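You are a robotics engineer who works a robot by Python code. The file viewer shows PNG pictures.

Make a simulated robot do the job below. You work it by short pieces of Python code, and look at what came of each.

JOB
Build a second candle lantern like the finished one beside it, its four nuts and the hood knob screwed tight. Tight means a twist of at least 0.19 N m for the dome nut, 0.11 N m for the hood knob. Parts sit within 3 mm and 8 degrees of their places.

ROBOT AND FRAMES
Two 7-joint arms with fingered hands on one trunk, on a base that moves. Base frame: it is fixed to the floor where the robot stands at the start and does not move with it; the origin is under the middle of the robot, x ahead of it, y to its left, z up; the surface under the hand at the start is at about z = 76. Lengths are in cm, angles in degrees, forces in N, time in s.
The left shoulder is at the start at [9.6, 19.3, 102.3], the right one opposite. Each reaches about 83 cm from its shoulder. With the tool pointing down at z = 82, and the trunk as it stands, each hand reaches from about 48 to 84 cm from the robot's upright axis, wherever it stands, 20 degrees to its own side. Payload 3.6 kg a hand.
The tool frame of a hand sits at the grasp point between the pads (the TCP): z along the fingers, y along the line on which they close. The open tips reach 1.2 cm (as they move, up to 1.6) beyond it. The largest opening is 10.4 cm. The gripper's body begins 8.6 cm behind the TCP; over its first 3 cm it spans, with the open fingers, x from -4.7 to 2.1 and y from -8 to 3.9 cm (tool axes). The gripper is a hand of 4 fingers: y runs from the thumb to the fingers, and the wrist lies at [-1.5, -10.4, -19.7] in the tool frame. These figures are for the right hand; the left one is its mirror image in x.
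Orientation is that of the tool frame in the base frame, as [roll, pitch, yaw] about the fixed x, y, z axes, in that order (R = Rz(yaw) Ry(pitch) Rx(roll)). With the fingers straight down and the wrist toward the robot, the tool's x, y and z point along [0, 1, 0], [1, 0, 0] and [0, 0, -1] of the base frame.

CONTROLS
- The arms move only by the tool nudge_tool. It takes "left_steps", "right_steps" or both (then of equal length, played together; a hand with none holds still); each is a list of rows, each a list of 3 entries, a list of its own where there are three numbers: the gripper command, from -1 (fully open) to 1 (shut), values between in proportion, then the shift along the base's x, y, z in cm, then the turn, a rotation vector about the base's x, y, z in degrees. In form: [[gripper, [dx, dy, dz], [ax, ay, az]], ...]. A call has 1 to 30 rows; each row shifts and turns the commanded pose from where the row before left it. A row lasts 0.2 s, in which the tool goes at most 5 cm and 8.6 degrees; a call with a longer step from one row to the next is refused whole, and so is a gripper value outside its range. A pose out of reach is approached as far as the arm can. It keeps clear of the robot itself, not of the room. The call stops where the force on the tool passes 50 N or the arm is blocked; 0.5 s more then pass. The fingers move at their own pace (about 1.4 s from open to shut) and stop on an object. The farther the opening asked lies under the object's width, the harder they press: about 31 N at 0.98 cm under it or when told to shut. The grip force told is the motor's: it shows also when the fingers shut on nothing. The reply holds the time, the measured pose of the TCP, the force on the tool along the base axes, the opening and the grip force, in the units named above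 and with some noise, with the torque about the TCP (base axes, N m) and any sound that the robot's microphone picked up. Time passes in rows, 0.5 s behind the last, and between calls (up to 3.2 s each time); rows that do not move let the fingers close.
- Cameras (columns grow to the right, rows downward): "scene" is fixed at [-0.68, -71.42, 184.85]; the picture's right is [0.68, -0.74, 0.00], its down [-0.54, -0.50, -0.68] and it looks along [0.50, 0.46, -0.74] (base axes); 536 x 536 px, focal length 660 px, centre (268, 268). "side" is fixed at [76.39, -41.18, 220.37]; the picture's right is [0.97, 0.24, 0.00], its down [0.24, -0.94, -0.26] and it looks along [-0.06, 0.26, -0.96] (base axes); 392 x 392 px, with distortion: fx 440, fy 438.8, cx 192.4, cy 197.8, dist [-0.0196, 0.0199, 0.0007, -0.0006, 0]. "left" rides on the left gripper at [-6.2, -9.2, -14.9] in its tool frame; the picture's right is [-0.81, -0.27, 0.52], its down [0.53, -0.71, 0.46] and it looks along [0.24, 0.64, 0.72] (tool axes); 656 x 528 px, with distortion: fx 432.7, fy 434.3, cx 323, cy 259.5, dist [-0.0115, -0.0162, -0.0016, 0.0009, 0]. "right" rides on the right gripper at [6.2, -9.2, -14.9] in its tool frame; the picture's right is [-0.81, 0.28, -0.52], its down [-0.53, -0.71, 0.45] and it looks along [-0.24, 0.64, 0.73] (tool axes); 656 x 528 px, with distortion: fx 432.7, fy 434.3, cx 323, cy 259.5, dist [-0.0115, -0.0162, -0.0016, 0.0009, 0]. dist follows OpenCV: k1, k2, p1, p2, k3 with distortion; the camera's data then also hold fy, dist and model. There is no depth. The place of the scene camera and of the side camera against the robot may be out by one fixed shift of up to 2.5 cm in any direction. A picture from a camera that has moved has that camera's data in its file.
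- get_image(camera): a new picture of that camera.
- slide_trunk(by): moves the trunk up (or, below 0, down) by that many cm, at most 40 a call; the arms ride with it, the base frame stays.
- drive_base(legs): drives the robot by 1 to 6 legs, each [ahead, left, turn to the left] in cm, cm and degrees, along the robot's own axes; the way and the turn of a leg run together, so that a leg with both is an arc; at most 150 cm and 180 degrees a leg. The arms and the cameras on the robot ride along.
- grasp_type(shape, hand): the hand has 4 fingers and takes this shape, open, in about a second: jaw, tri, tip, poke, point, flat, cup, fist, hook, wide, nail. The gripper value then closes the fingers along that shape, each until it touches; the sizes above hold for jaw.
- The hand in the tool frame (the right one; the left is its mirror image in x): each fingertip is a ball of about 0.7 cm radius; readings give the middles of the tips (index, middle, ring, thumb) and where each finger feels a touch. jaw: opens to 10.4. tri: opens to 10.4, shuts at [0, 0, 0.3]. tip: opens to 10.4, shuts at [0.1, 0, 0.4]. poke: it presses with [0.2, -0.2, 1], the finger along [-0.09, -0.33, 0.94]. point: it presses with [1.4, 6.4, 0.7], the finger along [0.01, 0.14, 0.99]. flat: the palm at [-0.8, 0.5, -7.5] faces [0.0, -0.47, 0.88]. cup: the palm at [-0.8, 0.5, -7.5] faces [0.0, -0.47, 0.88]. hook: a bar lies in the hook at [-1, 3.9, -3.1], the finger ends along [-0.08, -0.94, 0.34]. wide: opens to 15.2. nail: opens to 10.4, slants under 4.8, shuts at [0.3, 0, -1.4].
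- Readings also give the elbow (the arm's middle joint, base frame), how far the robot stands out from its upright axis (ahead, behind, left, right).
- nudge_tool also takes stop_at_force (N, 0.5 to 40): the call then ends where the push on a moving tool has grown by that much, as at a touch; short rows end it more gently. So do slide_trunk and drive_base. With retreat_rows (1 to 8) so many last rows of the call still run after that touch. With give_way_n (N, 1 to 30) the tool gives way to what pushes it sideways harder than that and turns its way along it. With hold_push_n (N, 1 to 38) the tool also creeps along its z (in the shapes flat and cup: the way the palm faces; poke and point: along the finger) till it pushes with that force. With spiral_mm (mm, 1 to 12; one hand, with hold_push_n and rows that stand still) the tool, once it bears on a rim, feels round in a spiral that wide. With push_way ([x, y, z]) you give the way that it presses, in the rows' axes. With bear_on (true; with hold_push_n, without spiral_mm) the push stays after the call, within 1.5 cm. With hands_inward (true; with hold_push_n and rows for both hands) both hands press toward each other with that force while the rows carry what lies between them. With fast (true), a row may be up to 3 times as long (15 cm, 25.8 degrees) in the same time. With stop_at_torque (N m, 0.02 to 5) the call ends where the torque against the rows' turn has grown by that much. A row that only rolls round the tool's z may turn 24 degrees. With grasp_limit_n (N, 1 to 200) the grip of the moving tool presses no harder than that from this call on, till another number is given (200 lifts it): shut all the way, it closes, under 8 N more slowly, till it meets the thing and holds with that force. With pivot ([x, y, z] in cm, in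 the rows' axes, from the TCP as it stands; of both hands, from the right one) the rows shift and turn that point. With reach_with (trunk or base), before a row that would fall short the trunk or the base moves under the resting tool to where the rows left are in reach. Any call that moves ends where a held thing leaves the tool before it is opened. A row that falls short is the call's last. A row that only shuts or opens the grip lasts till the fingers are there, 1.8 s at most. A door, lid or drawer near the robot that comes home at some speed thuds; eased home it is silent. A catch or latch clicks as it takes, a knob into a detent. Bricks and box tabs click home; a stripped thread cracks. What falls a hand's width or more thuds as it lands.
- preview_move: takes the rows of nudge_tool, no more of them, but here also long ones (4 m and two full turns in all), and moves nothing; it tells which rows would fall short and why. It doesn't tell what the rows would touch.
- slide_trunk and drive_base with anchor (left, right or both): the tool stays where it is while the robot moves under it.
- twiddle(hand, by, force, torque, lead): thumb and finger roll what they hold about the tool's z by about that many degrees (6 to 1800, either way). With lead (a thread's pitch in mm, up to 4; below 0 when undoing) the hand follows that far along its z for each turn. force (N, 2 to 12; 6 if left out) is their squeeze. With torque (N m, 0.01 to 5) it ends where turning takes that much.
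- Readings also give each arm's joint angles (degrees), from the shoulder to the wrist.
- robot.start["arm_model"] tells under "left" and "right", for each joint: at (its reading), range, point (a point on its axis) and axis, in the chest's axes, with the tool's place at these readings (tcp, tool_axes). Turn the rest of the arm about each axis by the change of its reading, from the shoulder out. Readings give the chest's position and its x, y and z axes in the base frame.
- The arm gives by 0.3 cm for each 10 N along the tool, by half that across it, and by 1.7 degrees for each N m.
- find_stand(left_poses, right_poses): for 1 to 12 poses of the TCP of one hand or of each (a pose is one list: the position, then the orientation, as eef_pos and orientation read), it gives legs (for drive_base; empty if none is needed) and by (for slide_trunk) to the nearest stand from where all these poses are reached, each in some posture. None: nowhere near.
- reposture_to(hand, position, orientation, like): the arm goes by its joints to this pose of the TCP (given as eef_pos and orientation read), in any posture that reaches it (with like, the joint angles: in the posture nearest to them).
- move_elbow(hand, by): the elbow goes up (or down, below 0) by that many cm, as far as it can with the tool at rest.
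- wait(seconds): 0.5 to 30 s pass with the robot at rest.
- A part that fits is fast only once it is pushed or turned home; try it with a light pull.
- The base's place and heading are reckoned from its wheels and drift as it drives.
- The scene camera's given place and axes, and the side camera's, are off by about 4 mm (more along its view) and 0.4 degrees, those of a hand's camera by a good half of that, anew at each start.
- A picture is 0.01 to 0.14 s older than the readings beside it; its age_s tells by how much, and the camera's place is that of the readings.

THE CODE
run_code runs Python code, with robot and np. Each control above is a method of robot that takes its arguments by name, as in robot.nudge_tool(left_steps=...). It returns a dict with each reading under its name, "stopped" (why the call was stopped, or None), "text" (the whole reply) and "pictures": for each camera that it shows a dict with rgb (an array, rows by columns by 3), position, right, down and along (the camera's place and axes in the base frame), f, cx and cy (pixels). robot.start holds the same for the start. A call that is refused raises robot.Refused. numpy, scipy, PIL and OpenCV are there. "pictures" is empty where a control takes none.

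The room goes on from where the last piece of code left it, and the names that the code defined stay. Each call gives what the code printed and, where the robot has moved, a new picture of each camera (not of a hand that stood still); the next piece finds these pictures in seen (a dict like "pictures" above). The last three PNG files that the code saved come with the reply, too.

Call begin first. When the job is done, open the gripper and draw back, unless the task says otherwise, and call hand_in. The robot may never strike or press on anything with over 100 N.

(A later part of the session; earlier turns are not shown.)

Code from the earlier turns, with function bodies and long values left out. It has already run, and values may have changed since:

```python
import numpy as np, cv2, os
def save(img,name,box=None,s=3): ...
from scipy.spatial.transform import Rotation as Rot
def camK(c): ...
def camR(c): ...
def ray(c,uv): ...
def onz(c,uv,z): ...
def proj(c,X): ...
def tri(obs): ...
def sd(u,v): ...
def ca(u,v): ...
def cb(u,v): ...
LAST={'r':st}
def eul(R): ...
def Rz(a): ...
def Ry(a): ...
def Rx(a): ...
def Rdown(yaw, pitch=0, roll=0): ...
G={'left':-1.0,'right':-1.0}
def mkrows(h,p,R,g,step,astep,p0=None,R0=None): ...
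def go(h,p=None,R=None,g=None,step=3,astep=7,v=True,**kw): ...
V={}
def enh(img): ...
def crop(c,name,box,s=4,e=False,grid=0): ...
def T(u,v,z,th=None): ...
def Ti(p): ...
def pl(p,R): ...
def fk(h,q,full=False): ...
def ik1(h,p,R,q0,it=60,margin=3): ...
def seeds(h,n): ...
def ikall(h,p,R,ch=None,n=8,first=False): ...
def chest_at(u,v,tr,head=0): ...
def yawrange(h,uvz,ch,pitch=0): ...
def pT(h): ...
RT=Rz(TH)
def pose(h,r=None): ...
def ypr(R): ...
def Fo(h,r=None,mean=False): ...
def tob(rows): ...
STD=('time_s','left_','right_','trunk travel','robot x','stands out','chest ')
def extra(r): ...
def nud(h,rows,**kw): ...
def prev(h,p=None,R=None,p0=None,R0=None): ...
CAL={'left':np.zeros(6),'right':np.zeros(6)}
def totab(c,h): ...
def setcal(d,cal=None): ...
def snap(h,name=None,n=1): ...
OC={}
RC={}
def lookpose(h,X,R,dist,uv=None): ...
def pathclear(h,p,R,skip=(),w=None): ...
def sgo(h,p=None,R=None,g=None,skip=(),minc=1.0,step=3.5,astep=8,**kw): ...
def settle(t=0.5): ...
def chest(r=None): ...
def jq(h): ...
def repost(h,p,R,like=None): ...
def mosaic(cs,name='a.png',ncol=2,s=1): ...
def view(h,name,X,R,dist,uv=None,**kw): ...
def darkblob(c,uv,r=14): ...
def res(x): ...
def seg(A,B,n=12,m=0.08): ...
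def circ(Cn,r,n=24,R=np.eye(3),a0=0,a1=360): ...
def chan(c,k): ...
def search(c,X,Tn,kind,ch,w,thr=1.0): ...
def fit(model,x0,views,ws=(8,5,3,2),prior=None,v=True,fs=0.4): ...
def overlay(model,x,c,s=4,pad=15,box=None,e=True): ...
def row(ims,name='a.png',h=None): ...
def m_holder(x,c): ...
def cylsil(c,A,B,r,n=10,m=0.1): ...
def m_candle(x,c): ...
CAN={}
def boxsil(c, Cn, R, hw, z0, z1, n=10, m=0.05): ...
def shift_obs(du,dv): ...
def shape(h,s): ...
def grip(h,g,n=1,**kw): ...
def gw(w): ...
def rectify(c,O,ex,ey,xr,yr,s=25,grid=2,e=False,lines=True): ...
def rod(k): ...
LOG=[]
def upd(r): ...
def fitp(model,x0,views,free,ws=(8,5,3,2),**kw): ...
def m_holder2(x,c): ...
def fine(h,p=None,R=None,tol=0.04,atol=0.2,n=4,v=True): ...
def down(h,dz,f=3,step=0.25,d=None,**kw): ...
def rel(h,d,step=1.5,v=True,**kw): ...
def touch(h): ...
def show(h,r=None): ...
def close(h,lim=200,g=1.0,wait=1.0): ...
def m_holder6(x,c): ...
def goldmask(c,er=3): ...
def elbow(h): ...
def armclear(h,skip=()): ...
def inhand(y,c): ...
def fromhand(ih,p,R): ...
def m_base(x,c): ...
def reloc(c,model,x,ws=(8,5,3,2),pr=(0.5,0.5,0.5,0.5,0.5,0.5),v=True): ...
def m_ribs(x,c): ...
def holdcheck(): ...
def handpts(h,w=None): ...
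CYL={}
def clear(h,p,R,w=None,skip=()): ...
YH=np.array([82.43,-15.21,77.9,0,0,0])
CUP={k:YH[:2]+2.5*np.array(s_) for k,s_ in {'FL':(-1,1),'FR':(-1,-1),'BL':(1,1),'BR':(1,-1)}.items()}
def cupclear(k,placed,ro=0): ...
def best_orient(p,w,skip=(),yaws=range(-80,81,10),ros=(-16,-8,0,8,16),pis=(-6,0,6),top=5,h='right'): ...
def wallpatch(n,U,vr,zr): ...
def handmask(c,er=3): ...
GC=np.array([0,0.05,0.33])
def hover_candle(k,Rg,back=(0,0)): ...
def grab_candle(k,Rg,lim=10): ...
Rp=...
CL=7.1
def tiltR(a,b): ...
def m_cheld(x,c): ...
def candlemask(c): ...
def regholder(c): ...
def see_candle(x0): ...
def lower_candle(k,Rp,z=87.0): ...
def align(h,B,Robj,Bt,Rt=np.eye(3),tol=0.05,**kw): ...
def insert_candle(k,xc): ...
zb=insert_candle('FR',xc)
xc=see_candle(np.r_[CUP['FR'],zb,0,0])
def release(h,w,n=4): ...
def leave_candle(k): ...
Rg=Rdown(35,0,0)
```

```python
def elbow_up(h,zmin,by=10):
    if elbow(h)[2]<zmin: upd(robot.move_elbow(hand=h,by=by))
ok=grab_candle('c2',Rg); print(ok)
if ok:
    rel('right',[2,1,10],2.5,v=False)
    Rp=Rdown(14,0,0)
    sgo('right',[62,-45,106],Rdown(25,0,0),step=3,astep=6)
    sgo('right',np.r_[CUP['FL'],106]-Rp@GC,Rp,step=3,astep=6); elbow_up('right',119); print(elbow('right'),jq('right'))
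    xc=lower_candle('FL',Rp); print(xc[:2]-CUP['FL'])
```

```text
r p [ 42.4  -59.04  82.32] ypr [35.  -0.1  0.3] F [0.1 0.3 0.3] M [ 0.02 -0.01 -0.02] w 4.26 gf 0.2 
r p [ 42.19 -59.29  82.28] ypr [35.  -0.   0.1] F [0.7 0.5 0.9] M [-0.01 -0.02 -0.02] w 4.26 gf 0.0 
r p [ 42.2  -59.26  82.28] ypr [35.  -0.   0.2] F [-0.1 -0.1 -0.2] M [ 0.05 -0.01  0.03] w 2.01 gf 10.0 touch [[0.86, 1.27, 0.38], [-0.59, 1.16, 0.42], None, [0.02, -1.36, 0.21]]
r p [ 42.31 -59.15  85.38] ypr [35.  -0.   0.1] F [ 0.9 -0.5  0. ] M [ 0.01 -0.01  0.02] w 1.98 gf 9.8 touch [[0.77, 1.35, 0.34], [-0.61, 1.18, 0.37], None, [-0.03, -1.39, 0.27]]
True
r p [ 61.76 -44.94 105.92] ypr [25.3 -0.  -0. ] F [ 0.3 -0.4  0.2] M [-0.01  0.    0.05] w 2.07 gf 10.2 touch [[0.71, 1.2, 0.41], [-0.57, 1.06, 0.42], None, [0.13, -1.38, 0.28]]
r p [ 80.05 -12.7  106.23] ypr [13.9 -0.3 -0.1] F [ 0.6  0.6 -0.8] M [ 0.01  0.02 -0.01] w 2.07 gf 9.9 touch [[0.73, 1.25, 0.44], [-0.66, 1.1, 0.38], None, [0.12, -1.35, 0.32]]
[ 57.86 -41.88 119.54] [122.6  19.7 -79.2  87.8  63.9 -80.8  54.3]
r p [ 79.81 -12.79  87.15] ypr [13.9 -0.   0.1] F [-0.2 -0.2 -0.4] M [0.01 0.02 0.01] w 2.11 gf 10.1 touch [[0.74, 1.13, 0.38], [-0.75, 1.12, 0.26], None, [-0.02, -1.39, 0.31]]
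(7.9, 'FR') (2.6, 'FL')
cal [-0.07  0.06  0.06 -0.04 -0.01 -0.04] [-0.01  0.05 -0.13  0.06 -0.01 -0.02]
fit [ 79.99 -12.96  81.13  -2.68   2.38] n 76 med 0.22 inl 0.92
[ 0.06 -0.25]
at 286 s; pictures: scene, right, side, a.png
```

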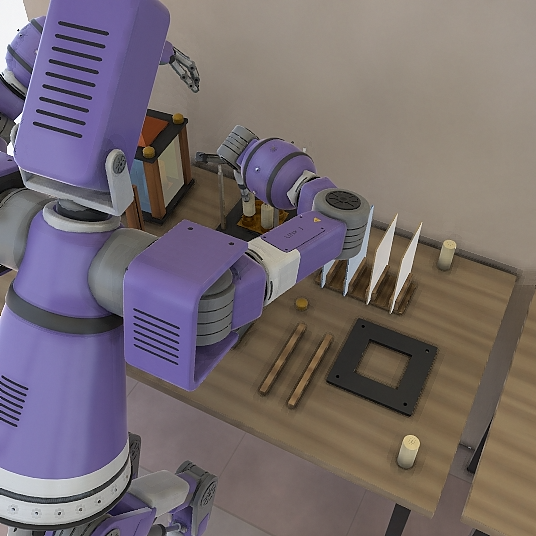

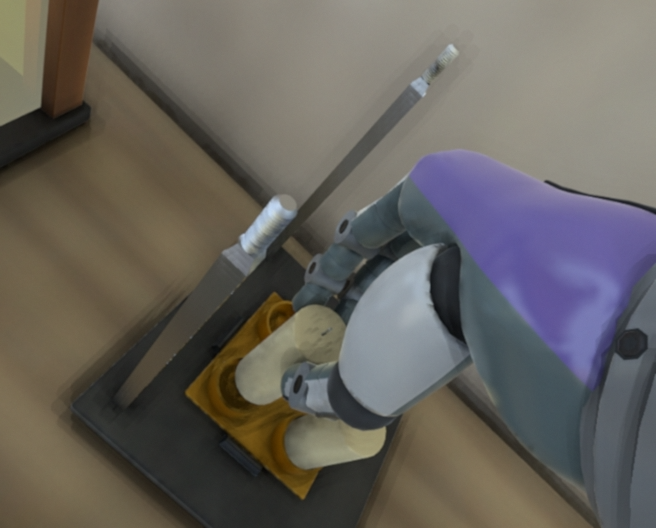

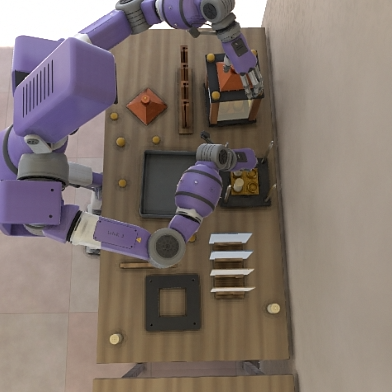

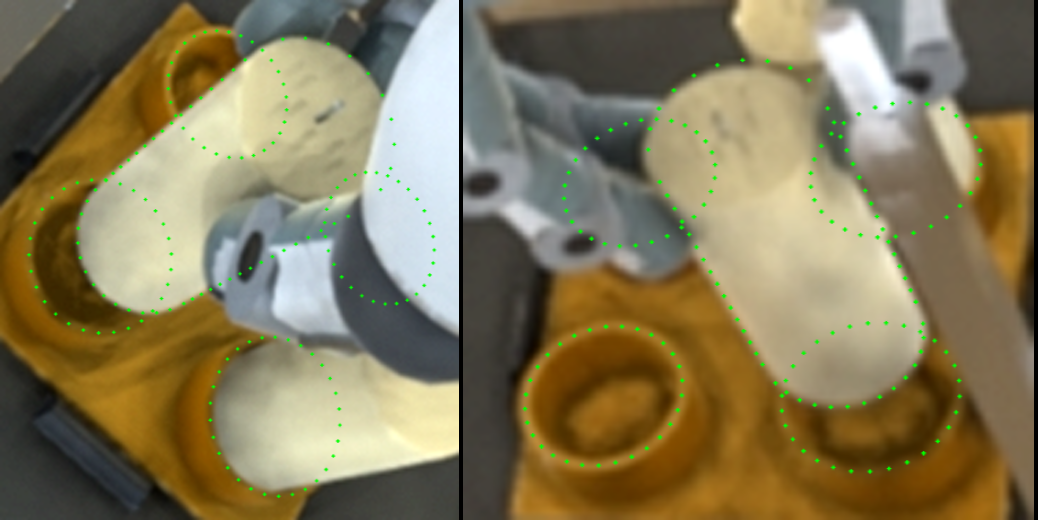

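```python
CL=7.0
xc=see_candle(xc)
zb=insert_candle('FL',xc)
if zb<78.2:
    leave_candle('FL')
    Rg=Rdown(35,0,-6)
    sgo('right',[62,-45,102],Rdown(25,0,0),g=gw(4.4))
    sgo('right',[44,-64,96],Rg)
    hover_candle('c3',Rg); print(jq('right'),armclear('right'),elbow('right'))
```

```text
cal [-0.07  0.05  0.07 -0.03 -0.01 -0.04] [-0.02  0.05 -0.14  0.06 -0.01 -0.01]
fit [ 79.97 -12.94  81.17  -2.16   2.17] n 73 med 0.17 inl 0.95
r p [ 79.92 -12.8   85.78] ypr [13.7 -1.6  3. ] F [ 0.3 -0.4 -0.4] M [0.03 0.02 0.  ] w 2.05 gf 9.4 touch [[0.71, 1.32, 0.45], [-0.59, 1.23, 0.44], None, [-0.04, -1.38, 0.22]]
cal [-0.17 -0.03  0.07 -0.   -0.01 -0.06] [-0.02  0.1  -0.22  0.    0.01  0.01]
fit [ 79.8  -12.6   79.72   0.68  -0.91] n 70 med 0.25 inl 0.94
off [-0.13  0.11]
r p [ 80.23 -12.85  85.78] ypr [13.7 -1.6  3.3] F [-0.7  0.1  0.2] M [0.01 0.02 0.03] w 2.06 gf 9.3 touch [[0.8, 1.31, 0.36], [-0.6, 1.22, 0.36], None, [0.1, -1.4, 0.28]]
   >> stopped in row 16 (right hand): the force on the tool changed by as much as was asked; the commanded pose now lies on the row's line, as far along as the tool got
r p [ 80.15 -12.9   84.32] ypr [13.7 -1.6  3.2] F [-1.1  0.5 -0.3] M [-0.04  0.01  0.  ] w 2.07 gf 10.0 touch [[0.78, 1.26, 0.47], [-0.62, 1.22, 0.44], None, [0.18, -1.44, 0.19]]
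foot z 78.2642910922972
at 295 s; pictures: scene, right, side, a.png
```

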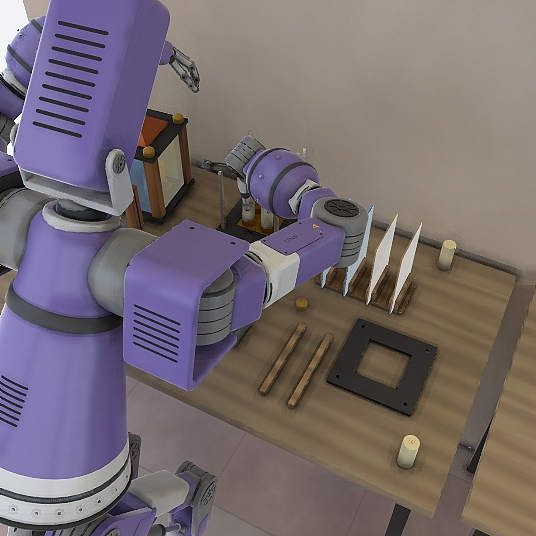

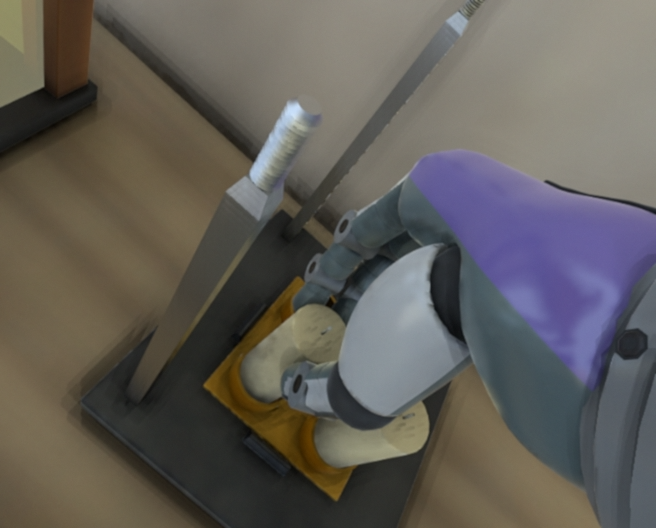

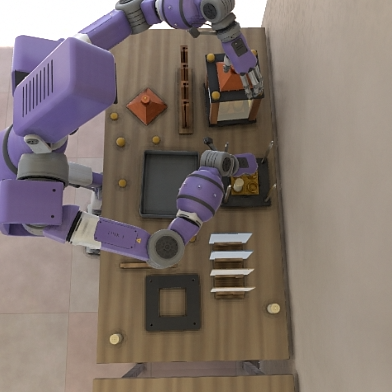

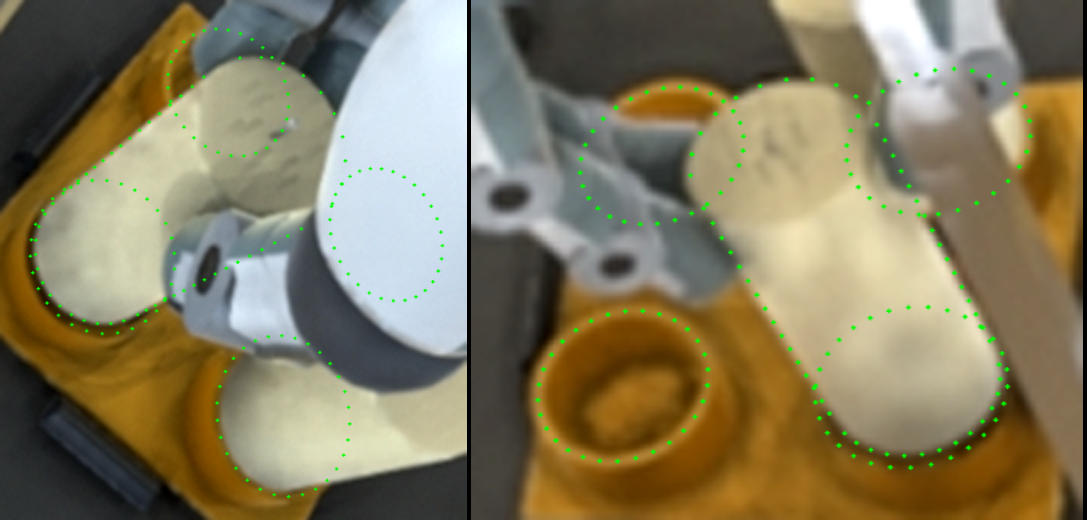

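```python
r=down('right',0.6,3,0.1,d=[-0.35,0.15,-1]); xc=see_candle(np.r_[CUP['FL'],78,0,0])
```

```text
>> stopped in row 5 (right hand): the force on the tool changed by as much as was asked; the commanded pose now lies on the row's line, as far along as the tool got
r p [ 80.03 -12.78  84.27] ypr [13.7 -1.6  3.2] F [0.1 0.3 2. ] M [-0.01 -0.02  0.  ] w 1.89 gf 10.2 touch [[0.77, 1.21, 0.46], [-0.63, 1.09, 0.4], None, [0.1, -1.41, 0.29]]
cal [-0.09  0.01  0.06 -0.06  0.   -0.08] [-0.04  0.1  -0.13  0.01 -0.03 -0.  ]
fit [ 79.93 -12.59  77.97   1.22  -0.84] n 59 med 0.16 inl 0.88
at 296 s; pictures: scene, side, a.png
```

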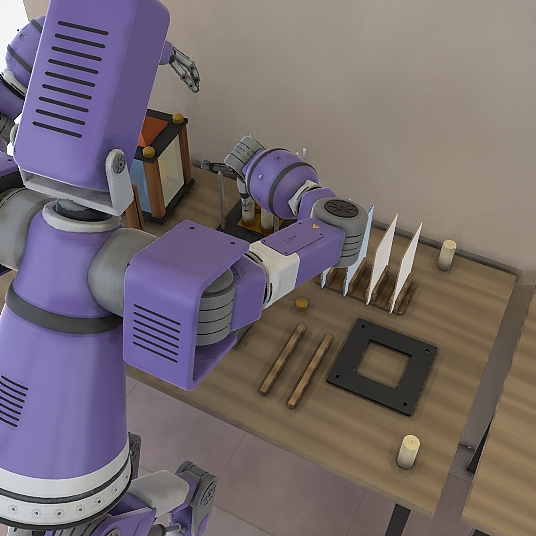

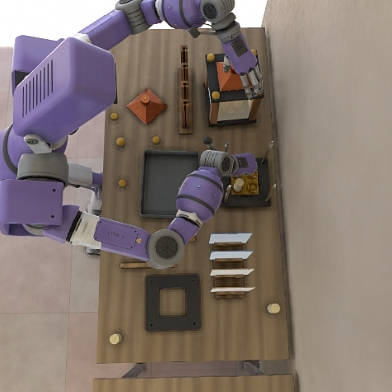

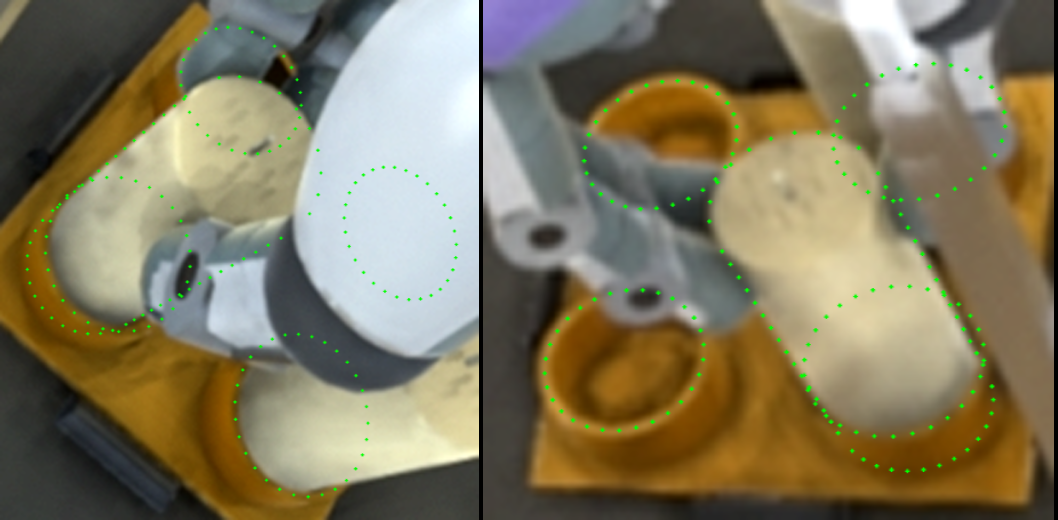

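```python
leave_candle('FL')
Rg=Rdown(35,0,-6)
sgo('right',[62,-45,102],Rdown(25,0,0),g=gw(4.4))
sgo('right',[44,-64,96],Rg)
hover_candle('c3',Rg); print(jq('right'),armclear('right'),elbow('right'))
for y in (40,60,70,80): print(y,[clear('right',np.r_[CUP['BR'],84.3],Rdown(y,0,ro),3.4) for ro in (0,-6,-10)],len(ikall('right',np.r_[CUP['BR'],84.3],Rdown(y,0,-6))))
```

```text
r p [ 80.17 -12.82  84.12] ypr [13.7 -1.6  3.3] F [-0.   0.1 -0.1] M [ 0.01 -0.    0.  ] w 3.4 gf 0.1 
r p [ 80.13 -12.76  86.61] ypr [13.7 -1.6  3.3] F [ 0.1  0.3 -0.4] M [0.03 0.   0.01] w 3.4 gf 0.1 
r p [ 80.03 -12.93 101.64] ypr [13.7 -1.8  2.7] F [ 0.4 -0.3  0. ] M [ 0.04 -0.02 -0.01] w 3.4 gf 0.0 
r p [ 62.1  -44.94 102.04] ypr [24.9  0.2  0.2] F [0.2 0.7 0.2] M [-0.02  0.01  0.01] w 4.31 gf 0.1 
r p [ 43.8  -64.01  95.92] ypr [35.   0.1 -6. ] F [-0.6 -0.3 -0.2] M [-0.03 -0.    0.01] w 4.3 gf 0.1 
r p [ 40.46 -65.36  90.39] ypr [34.8  0.1 -6.1] F [-0.   0.2  0.1] M [-0.01  0.02  0.  ] w 4.3 gf 0.0 
fit [ 40.38 -65.21] n 32 med 0.12 inl 1.0
r p [ 40.34 -65.12  85.56] ypr [34.9 -0.  -6.1] F [-1.1  0.2 -0.5] M [0.03 0.01 0.03] w 4.3 gf 0.1 
fit [ 40.31 -65.12] n 28 med 0.09 inl 1.0
[ 123.2  136.7 -111.9  112.2  114.4  -53.2  -75.2] (26.5, 'table') [  6.97 -57.7  113.45]
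40 [(0.8, 'BR'), (1.1, 'xFR'), (0.8, 'FR')] 8
60 [(1.0, 'BR'), (0.4, 'FR'), (-0.0, 'FR')] 6
70 [(1.1, 'BR'), (1.2, 'FR'), (0.5, 'FR')] 5
80 [(0.5, 'BR'), (1.7, 'BR'), (2.0, 'FR')] 5
at 310 s; pictures: scene, right, side, a.png
```

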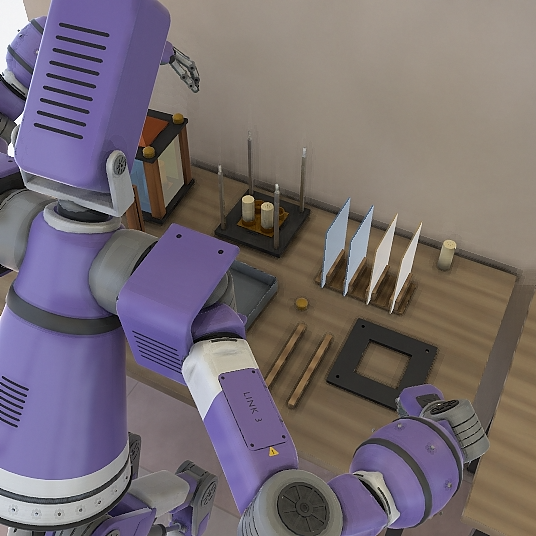

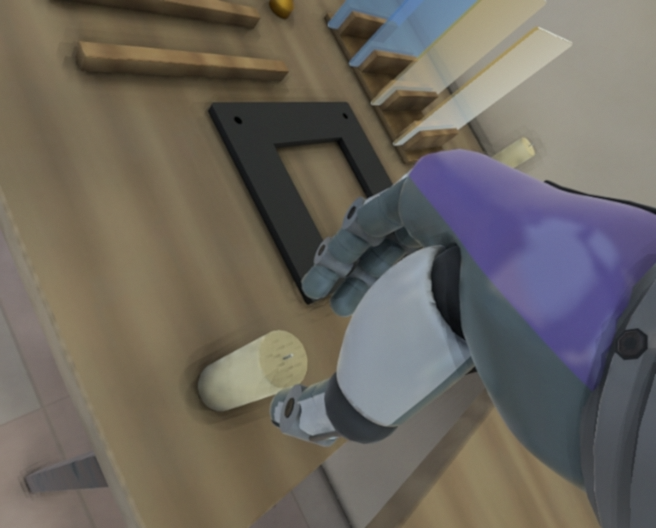

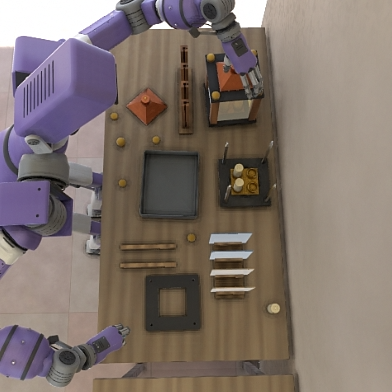

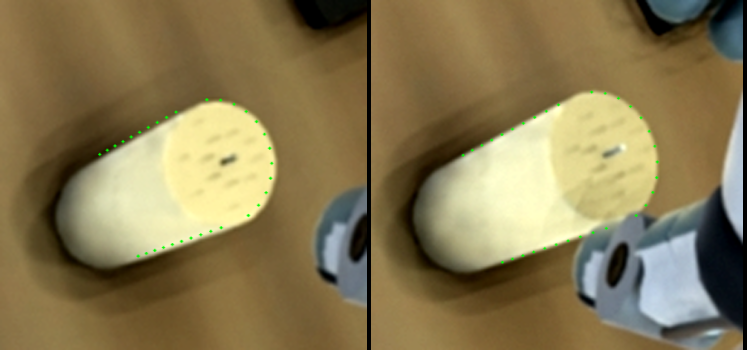

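```python
Rg=Rdown(35,0,-9)
ok=grab_candle('c3',Rg); print(ok)
if ok:
    rel('right',[2,1,10],2.5,v=False)
    Rp=Rdown(79,0,-9)
    sgo('right',[62,-45,106],Rdown(45,0,-9),step=3,astep=6)
    sgo('right',np.r_[CUP['BR'],106]-Rp@GC,Rp,step=3,astep=6); print(elbow('right'),jq('right'))
    p0=pose('right')[0]; cmd=np.zeros(3)
    for d in [(0,0,0)]*2+[(.1,0,0)]*4+[(-.1,0,0)]*4+[(0,.1,0)]*4+[(0,-.1,0)]*4+[(0,0,0)]*2:
        cmd+=d; nud('right',[[G['right'],d,[0,0,0]]]); print(cmd,pose('right')[0]-p0,jq('right'))
```

```text
r p [ 40.12 -65.15  82.23] ypr [35.  -0.4 -8.9] F [ 0.6 -0.3  0.1] M [ 0.    0.   -0.02] w 4.3 gf 0.0 
r p [ 40.27 -65.04  82.5 ] ypr [35.   0.  -9.1] F [-1.   0.4 -0.4] M [ 0.01 -0.03 -0.01] w 4.3 gf 0.0 
r p [ 40.27 -65.03  82.48] ypr [35.   0.  -9.1] F [-0.1 -0.  -0.1] M [-0.02  0.01 -0.02] w 2.16 gf 10.3 touch [[0.73, 1.38, 0.43], [-0.58, 1.21, 0.32], None, [0.09, -1.16, 0.35]]
r p [ 40.1  -65.1   85.41] ypr [35.   0.  -9.1] F [ 0.7  0.7 -0.5] M [-0.01  0.   -0.02] w 2.18 gf 9.9 touch [[0.7, 1.4, 0.4], [-0.65, 1.3, 0.26], None, [-0.03, -1.26, 0.3]]
True
r p [ 61.84 -44.86 106.01] ypr [44.3  0.2 -9. ] F [-0.5 -0.1 -0.8] M [-0.05 -0.03  0.  ] w 2.31 gf 10.1 touch [[0.7, 1.33, 0.4], [-0.68, 1.43, 0.35], None, [-0.03, -1.24, 0.37]]
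r p [ 85.05 -17.81 106.4 ] ypr [79.6 -0.1 -9. ] F [ 0.  -0.6  0.1] M [ 0.01 -0.01  0.01] w 2.31 gf 10.1 touch [[0.63, 1.25, 0.38], [-0.63, 1.32, 0.24], None, [0.02, -1.3, 0.26]]
[ 57.93 -42.02 117.48] [117.5  19.5 -67.2  58.1  96.3 -75.8 -45.3]
[0. 0. 0.] [-0.   -0.01  0.  ] [117.4  19.7 -67.2  58.5  96.2 -75.6 -45.2]
[0. 0. 0.] [-0.01 -0.05 -0.01] [117.4  19.8 -67.2  58.6  96.2 -75.5 -45.1]
[0.1 0.  0. ] [ 0.09 -0.09 -0.14] [117.4  19.5 -67.2  58.1  96.2 -75.6 -45.4]
[0.2 0.  0. ] [ 0.31 -0.   -0.02] [117.4  19.3 -67.2  57.4  96.2 -75.7 -45.8]
[0.3 0.  0. ] [ 0.36  0.06 -0.06] [117.5  19.  -67.2  57.   96.2 -75.7 -46. ]
[0.4 0.  0. ] [ 0.43  0.03 -0.08] [117.6  18.7 -67.1  56.3  96.2 -75.8 -46.3]
[0.3 0.  0. ] [ 0.45  0.11 -0.07] [117.6  18.9 -67.1  57.   96.1 -75.7 -46. ]
[0.2 0.  0. ] [ 0.2  -0.04 -0.13] [117.4  19.5 -67.1  57.9  96.1 -75.7 -45.4]
[0.1 0.  0. ] [-0.1  -0.07 -0.05] [117.3  19.7 -67.1  58.6  96.  -75.6 -45. ]
[0. 0. 0.] [-0.06  0.03 -0.1 ] [117.2  19.9 -67.1  59.   96.  -75.6 -44.8]
[0.  0.1 0. ] [-0.03  0.18  0.08] [117.4  19.6 -67.   58.6  95.9 -75.7 -44.9]
[0.  0.2 0. ] [-0.07  0.23  0.07] [117.3  19.6 -67.1  58.8  95.9 -75.6 -44.7]
[0.  0.3 0. ] [-0.07  0.33 -0.03] [117.3  19.5 -67.1  59.   95.8 -75.5 -44.5]
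[0.  0.4 0. ] [ 0.07  0.54 -0.11] [117.3  19.2 -67.1  58.7  95.8 -75.5 -44.6]
[0.  0.3 0. ] [-0.06  0.36 -0.02] [117.3  19.4 -67.   58.6  95.8 -75.6 -44.7]
[0.  0.2 0. ] [-0.08  0.19 -0.16] [117.2  19.6 -67.   59.1  95.7 -75.5 -44.5]
[0.  0.1 0. ] [-0.11  0.26 -0.02] [117.2  19.6 -67.   58.9  95.8 -75.6 -44.7]
[0. 0. 0.] [-0.03  0.12 -0.03] [117.2  19.7 -66.9  58.7  95.8 -75.7 -44.9]
[0. 0. 0.] [-0.03  0.11 -0.03] [117.2  19.7 -66.9  58.7  95.8 -75.7 -44.9]
[0. 0. 0.] [-0.03  0.11 -0.03] [117.2  19.7 -66.9  58.7  95.8 -75.7 -44.9]
at 335 s; pictures: scene, right, side
```

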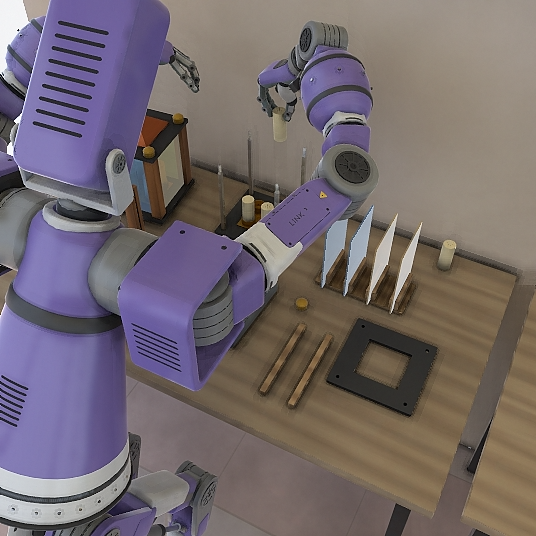

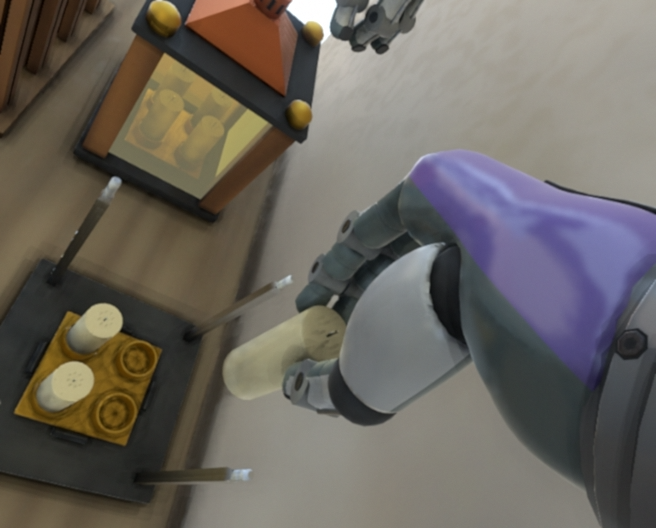

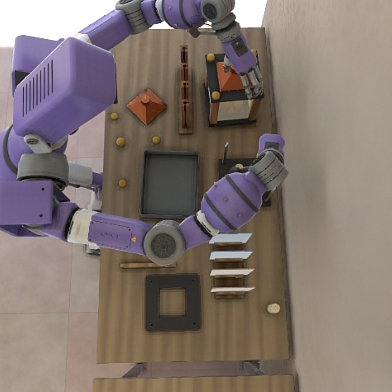

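```python
for s_,n in((0.01,1),(0.03,1),(0.05,1),(0.1,10)):
    out=[]
    for i in range(6):
        p0=pose('right')[0]; sg=1 if i<3 else -1
        nud('right',[[G['right'],[sg*s_/n,0,0],[0,0,0]]]*n); out.append((pose('right')[0]-p0).round(2).tolist())
    print(s_,n,out)
crop(seen['right'],'a.png',(90,0,320,230),4,True)
```

```text
0.01 1 [[-0.07, -0.14, 0.12], [0.0, 0.0, 0.0], [0.19, 0.03, 0.09], [0.0, 0.01, -0.01], [-0.0, -0.01, -0.01], [-0.28, 0.08, -0.2]]
0.03 1 [[0.22, 0.02, 0.03], [0.0, 0.0, 0.02], [0.0, 0.01, 0.0], [-0.0, -0.01, 0.0], [0.0, 0.0, 0.0], [0.01, -0.0, 0.0]]
0.05 1 [[0.0, 0.0, 0.0], [0.0, 0.0, 0.0], [0.14, -0.11, -0.15], [-0.25, 0.08, 0.18], [0.02, -0.01, -0.02], [-0.13, 0.13, 0.04]]
0.1 10 [[0.31, -0.22, -0.05], [-0.0, 0.02, 0.03], [0.15, -0.02, -0.04], [-0.0, 0.02, 0.02], [-0.11, 0.0, -0.09], [-0.19, 0.03, -0.04]]
at 355 s; pictures: scene, side, a.png
```

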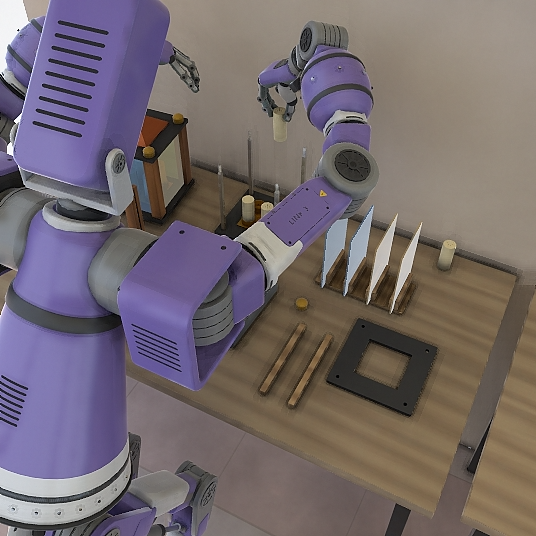

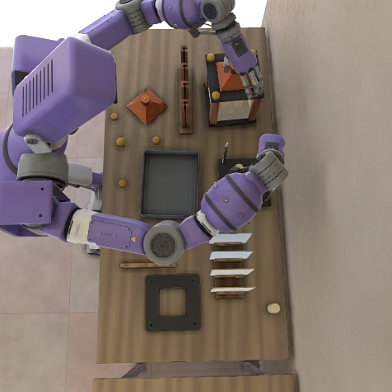

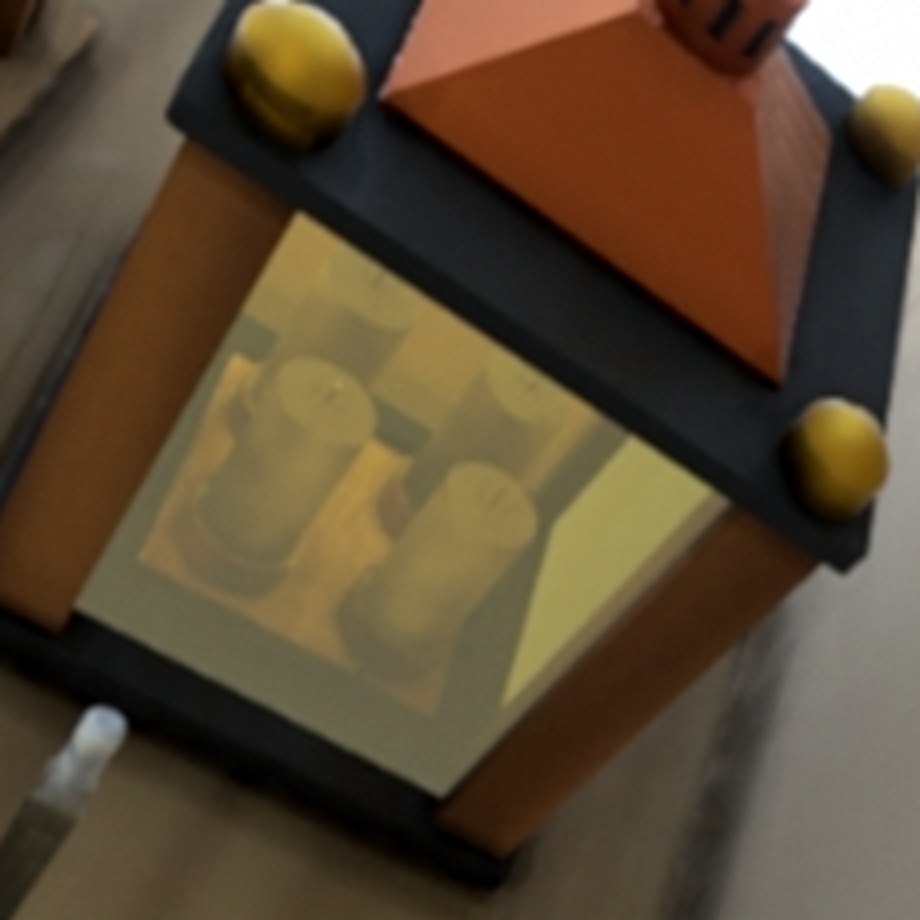

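```python
def truecam():
    c=snap('right',None,2); regholder(c); 
    # the world point that is seen at the picture place of the holder
    return c
ref=None; cmd=0
for d in [0,0.01,0.01,0.01,0.05,0.05,0.05,0.05,0.05,-0.05,-0.05,-0.05,-0.05,-0.05,-0.01]:
    cmd+=d; nud('right',[[G['right'],[d,0,0],[0,0,0]]]); c=truecam()
    X=np.r_[YH[:2],79]; Xc=camR(c)@(X-c['position']); Xn=c['R0']@(X-c['p0'])
    if ref is None: ref=(Xc,Xn,c['R0'].copy(),pose('right')[0])
    print(round(cmd,2),'true',-(ref[2].T@(Xc-ref[0])).round(2),'camread',-(ref[2].T@(Xn-ref[1])).round(2),'read',pose('right')[0]-ref[3])
```

```text
0 true [-0. -0. -0.] camread [-0. -0. -0.] read [0. 0. 0.]
0.01 true [ 0.01 -0.01  0.09] camread [-0.    0.1   0.19] read [-0.02 -0.09  0.22]
0.02 true [ 0.01 -0.    0.1 ] camread [-0.    0.1   0.19] read [-0.02 -0.08  0.23]
0.03 true [0.   0.   0.11] camread [-0.01  0.11  0.19] read [-0.03 -0.07  0.23]
0.08 true [ 0.    0.02 -0.01] camread [-0.   -0.02 -0.04] read [ 0.13  0.03 -0.02]
0.13 true [ 0.15 -0.06  0.06] camread [ 0.08  0.01 -0.03] read [ 0.16 -0.02  0.18]
0.18 true [ 0.15 -0.04  0.06] camread [ 0.08  0.01 -0.03] read [ 0.14 -0.01  0.19]
0.23 true [0.24 0.02 0.03] camread [ 0.08 -0.03  0.06] read [0.26 0.09 0.09]
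0.28 true [0.25 0.01 0.06] camread [ 0.08 -0.05  0.07] read [0.26 0.08 0.1 ]
0.23 true [0.26 0.01 0.04] camread [ 0.1  -0.05  0.07] read [0.27 0.07 0.11]
0.18 true [ 0.16 -0.01  0.04] camread [0.26 0.05 0.16] read [ 0.24 -0.   -0.07]
0.13 true [0.14 0.   0.03] camread [0.25 0.06 0.16] read [ 0.23  0.01 -0.08]
0.08 true [ 0.06 -0.03  0.03] camread [0.09 0.   0.02] read [ 0.23 -0.05  0.03]
0.03 true [ 0.06 -0.04  0.02] camread [0.09 0.   0.01] read [ 0.23 -0.06  0.02]
0.02 true [-0.09  0.03  0.01] camread [-0.02  0.09  0.06] read [-0.08  0.09  0.05]
at 361 s; pictures: scene, side
```

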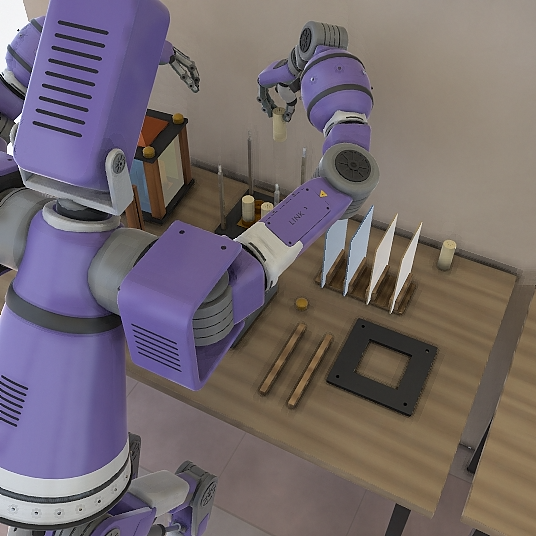

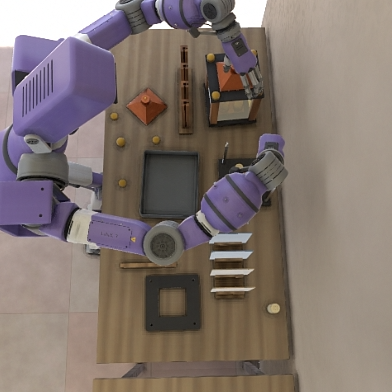

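```python
for h in('left','right'):
    cs=[c for c in V.values() if c.get('h')==h and 'p0' in c]
    o=np.array([c['tR'].T@(c['p0']-c['tp']) for c in cs]); OC[h]=o.mean(0); RC[h]=Rot.from_matrix(np.array([c['R0']@c['tR'] for c in cs])).mean().as_matrix(); print(h,len(cs),OC[h],o.std(0))
def mpose(h,r=None):
    r=r or LAST['r']
    return RT.T@np.array(r[h+'_eef_pos'],float), RT.T@Rot.from_euler('xyz',r[h+'_orientation'],degrees=True).as_matrix()
EST={h:[*mpose(h),1,mpose(h)[0]] for h in('left','right')}
def pose(h,r=None): return EST[h][0].copy(),EST[h][1].copy()
def blend(h,reset=False):
    p,R,n,pl_=EST[h]; pm,Rm=mpose(h); rv=Rot.from_matrix(Rm@R.T).as_rotvec()
    if reset or np.linalg.norm(pm-p)>0.45 or np.degrees(np.linalg.norm(rv))>1.2: EST[h]=[pm,Rm,1,pm]; return
    if np.linalg.norm(pm-pl_)<0.04: return
    k=max(1/(n+1),0.25); EST[h]=[p+k*(pm-p),Rot.from_rotvec(k*rv).as_matrix()@R,n+1,pm]
def upd(r,moved=None,reset=()):
    LAST['r']=r; LOG.append(r['text'])
    for h in('left','right'):
        if moved and h in moved:
            for g,d,a in moved[h]:
                EST[h][0]=EST[h][0]+np.array(d,float); EST[h][1]=Rot.from_rotvec(np.array(a,float),degrees=True).as_matrix()@EST[h][1]
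        blend(h,h in reset)
    L=[l for l in r['text'].split('\n') if not l.startswith(STD) and 'joints allow' not in l]
    if L: print('   >>',' | '.join(L).replace('the commanded pose now lies on the row\'s line, as far along as the tool got','')[:500])
    return r
def nud(h,rows,**kw):
    r=None
    for k in('push_way','pivot'):
        if k in kw: kw[k]=(RT@np.array(kw[k],float)).tolist()
    for i in range(0,len(rows),30):
        r=robot.nudge_tool(**{h+'_steps':tob(rows[i:i+30])},**kw)
        odd=bool(r['stopped']) or any(k in kw for k in('hold_push_n','give_way_n','pivot','spiral_mm'))
        upd(r,{h:rows[i:i+30]},(h,) if odd else ())
        G[h]=rows[min(i+29,len(rows)-1)][0]
        if r['stopped']: break
    return r
def snap(h,name=None,n=1):
    cs=[robot.get_image(camera=h)['pictures'][h] for i in range(n)]
    c=totab(cs[-1],h)
    if n>1: c['rgb']=np.mean([x['rgb'] for x in cs],0).round().astype(np.uint8)
    if h in('left','right'):
        c['tp'],c['tR']=pose(h); w=0.75
        c['p0']=w*(c['tp']+c['tR']@OC[h])+(1-w)*c['p0']; Re=RC[h]@c['tR'].T
        c['R0']=Rot.from_rotvec((1-w)*Rot.from_matrix(c['R0']@Re.T).as_rotvec()).as_matrix()@Re; setcal(c)
    if name: V[name]=c
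    return c
def fine(h,p=None,R=None,tol=0.04,atol=0.2,n=1,v=True):
    p0,R0=pose(h); p=p0 if p is None else np.array(p,float); R=R0 if R is None else R
    if np.linalg.norm(p-p0)>tol or np.degrees(Rot.from_matrix(R@R0.T).magnitude())>atol:
        nud(h,mkrows(h,p,R,G[h],1.0,3)+[[G[h],[0,0,0],[0,0,0]]])
    if v: show(h)
xc=lower_candle('BR',Rp,87.2); print(xc[:2]-CUP['BR'])
```

```text
left 5 [ -6.21  -9.25 -14.77] [0.09 0.07 0.1 ]
right 24 [  6.16  -9.15 -14.87] [0.09 0.1  0.08]
r p [ 84.91 -17.75  87.48] ypr [79.1 -0.1 -8.9] F [ 0.   0.2 -0.2] M [ 0.01 -0.02  0.06] w 2.01 gf 9.5 touch [[0.72, 1.31, 0.3], [-0.63, 1.32, 0.24], None, [0.08, -1.31, 0.3]]
(7.6, 'panes') (2.6, 'BR')
cal [-0.04  0.25  0.1  -0.08  0.11 -0.  ] [-0.02 -0.01 -0.11 -0.01 -0.02 -0.02]
fit [ 85.39 -17.93  81.28  -2.02   2.04] n 82 med 0.12 inl 0.94
[ 0.46 -0.22]
at 370 s; pictures: scene, right, side, a.png
```

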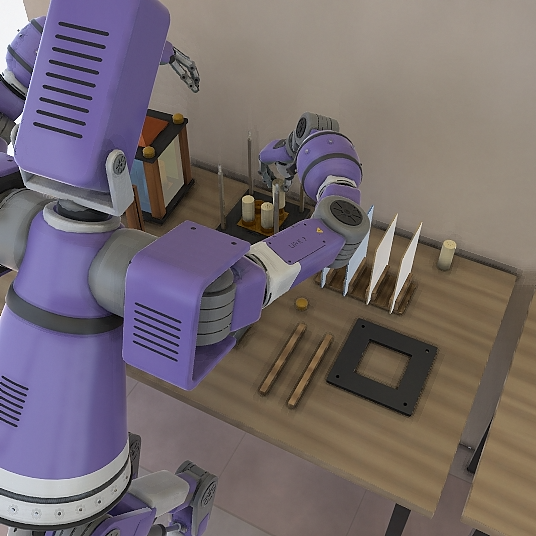

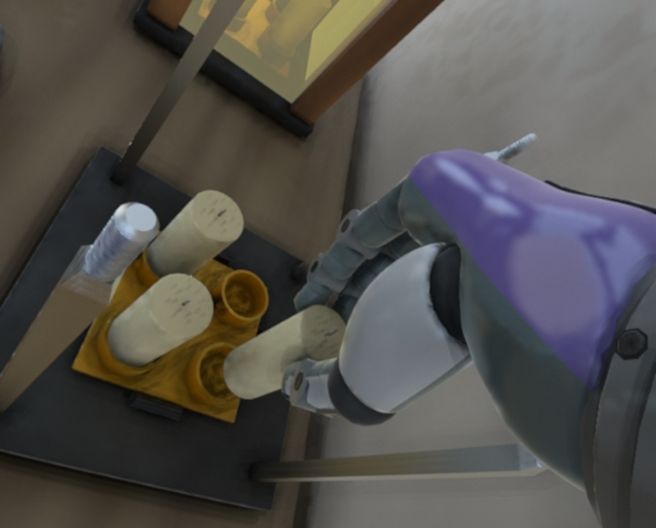

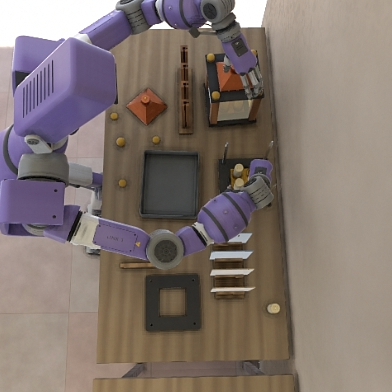

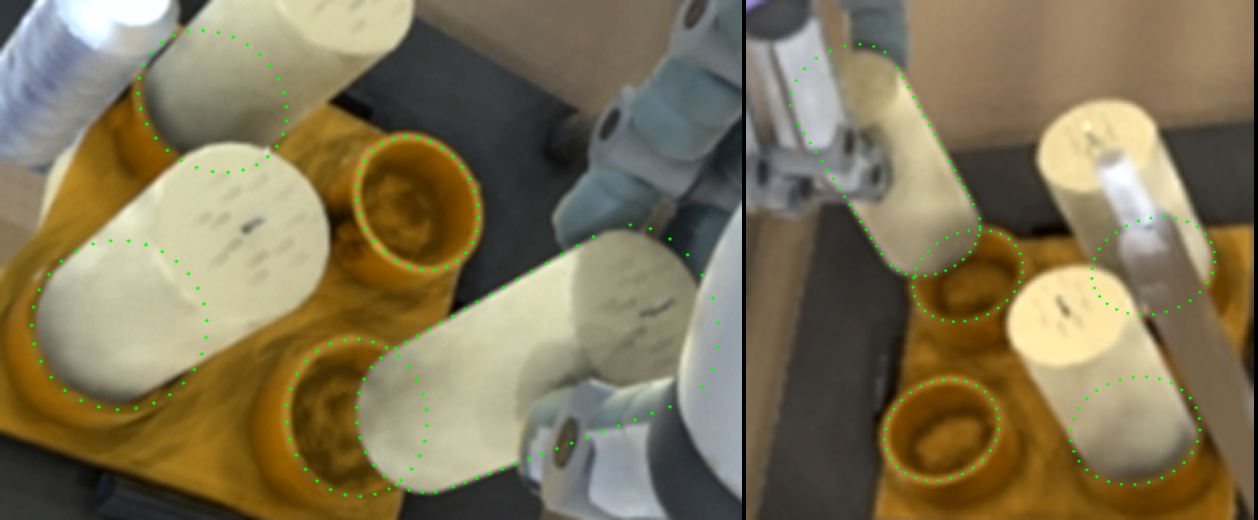

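```python
def m_chl(x,c):
    global CL
    CL=x[5]; return m_cheld(x[:5],c)
x6=fit(m_chl,np.r_[xc,6.8],['C3','C4'],ws=(6,4,3,2)); CL=float(np.clip(x6[5],6.7,7.1)); xc=x6[:5]
def insert_candle(k,xc):
    align('right',xc[:3],tiltR(xc[3],xc[4]),np.r_[CUP[k],79.95]); print(clear('right',*pose('right')))
    xc=see_candle(np.r_[CUP[k],79.95,0,0]); print('off',xc[:2]-CUP[k])
    if np.linalg.norm(xc[:2]-CUP[k])>0.06: align('right',xc[:3],np.eye(3),np.r_[CUP[k],xc[2]],tol=0.04)
    z0=pose('right')[0][2]
    r=down('right',xc[2]-77.9+0.4,3,0.12); zb=xc[2]-(z0-pose('right')[0][2]); print('foot z',zb)
    return see_candle(np.r_[CUP[k],zb,0,0])
xc=insert_candle('BR',xc)
```

```text
fit [ 85.39 -17.93  81.27  -1.98   2.14   6.75] n 89 med 0.14 inl 0.98
r p [ 84.71 -17.8   86.18] ypr [79.1  1.6 -6.6] F [ 0.9 -0.6  0.1] M [-0.01  0.    0.05] w 2.01 gf 9.7 touch [[0.7, 1.29, 0.39], [-0.7, 1.24, 0.29], None, [-0.01, -1.35, 0.32]]
(2.1, 'BR')
cal [-0.04  0.23  0.07 -0.03  0.07 -0.02] [-0.03 -0.01 -0.08 -0.02 -0.01 -0.02]
fit [ 84.95 -17.73  80.03  -0.04   0.03] n 90 med 0.15 inl 0.98
off [ 0.02 -0.03]
   >> stopped in row 18 (right hand): the force on the tool changed by as much as was asked; 
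r p [ 84.63 -17.77  84.3 ] ypr [79.1  1.5 -6.5] F [-0.3  0.6  1.2] M [-0.03 -0.01 -0.02] w 2.03 gf 10.3 touch [[0.73, 1.27, 0.43], [-0.59, 1.31, 0.35], None, [0.05, -1.34, 0.28]]
foot z 78.1579173080704
cal [ 0.4   0.19  0.1   0.01  0.9  -0.1 ] [-0.02 -0.01 -0.1   0.   -0.03 -0.02]
fit [ 84.9  -17.68  78.35  -0.13  -0.51] n 62 med 0.21 inl 0.82
at 375 s; pictures: scene, right, side, a.png
```

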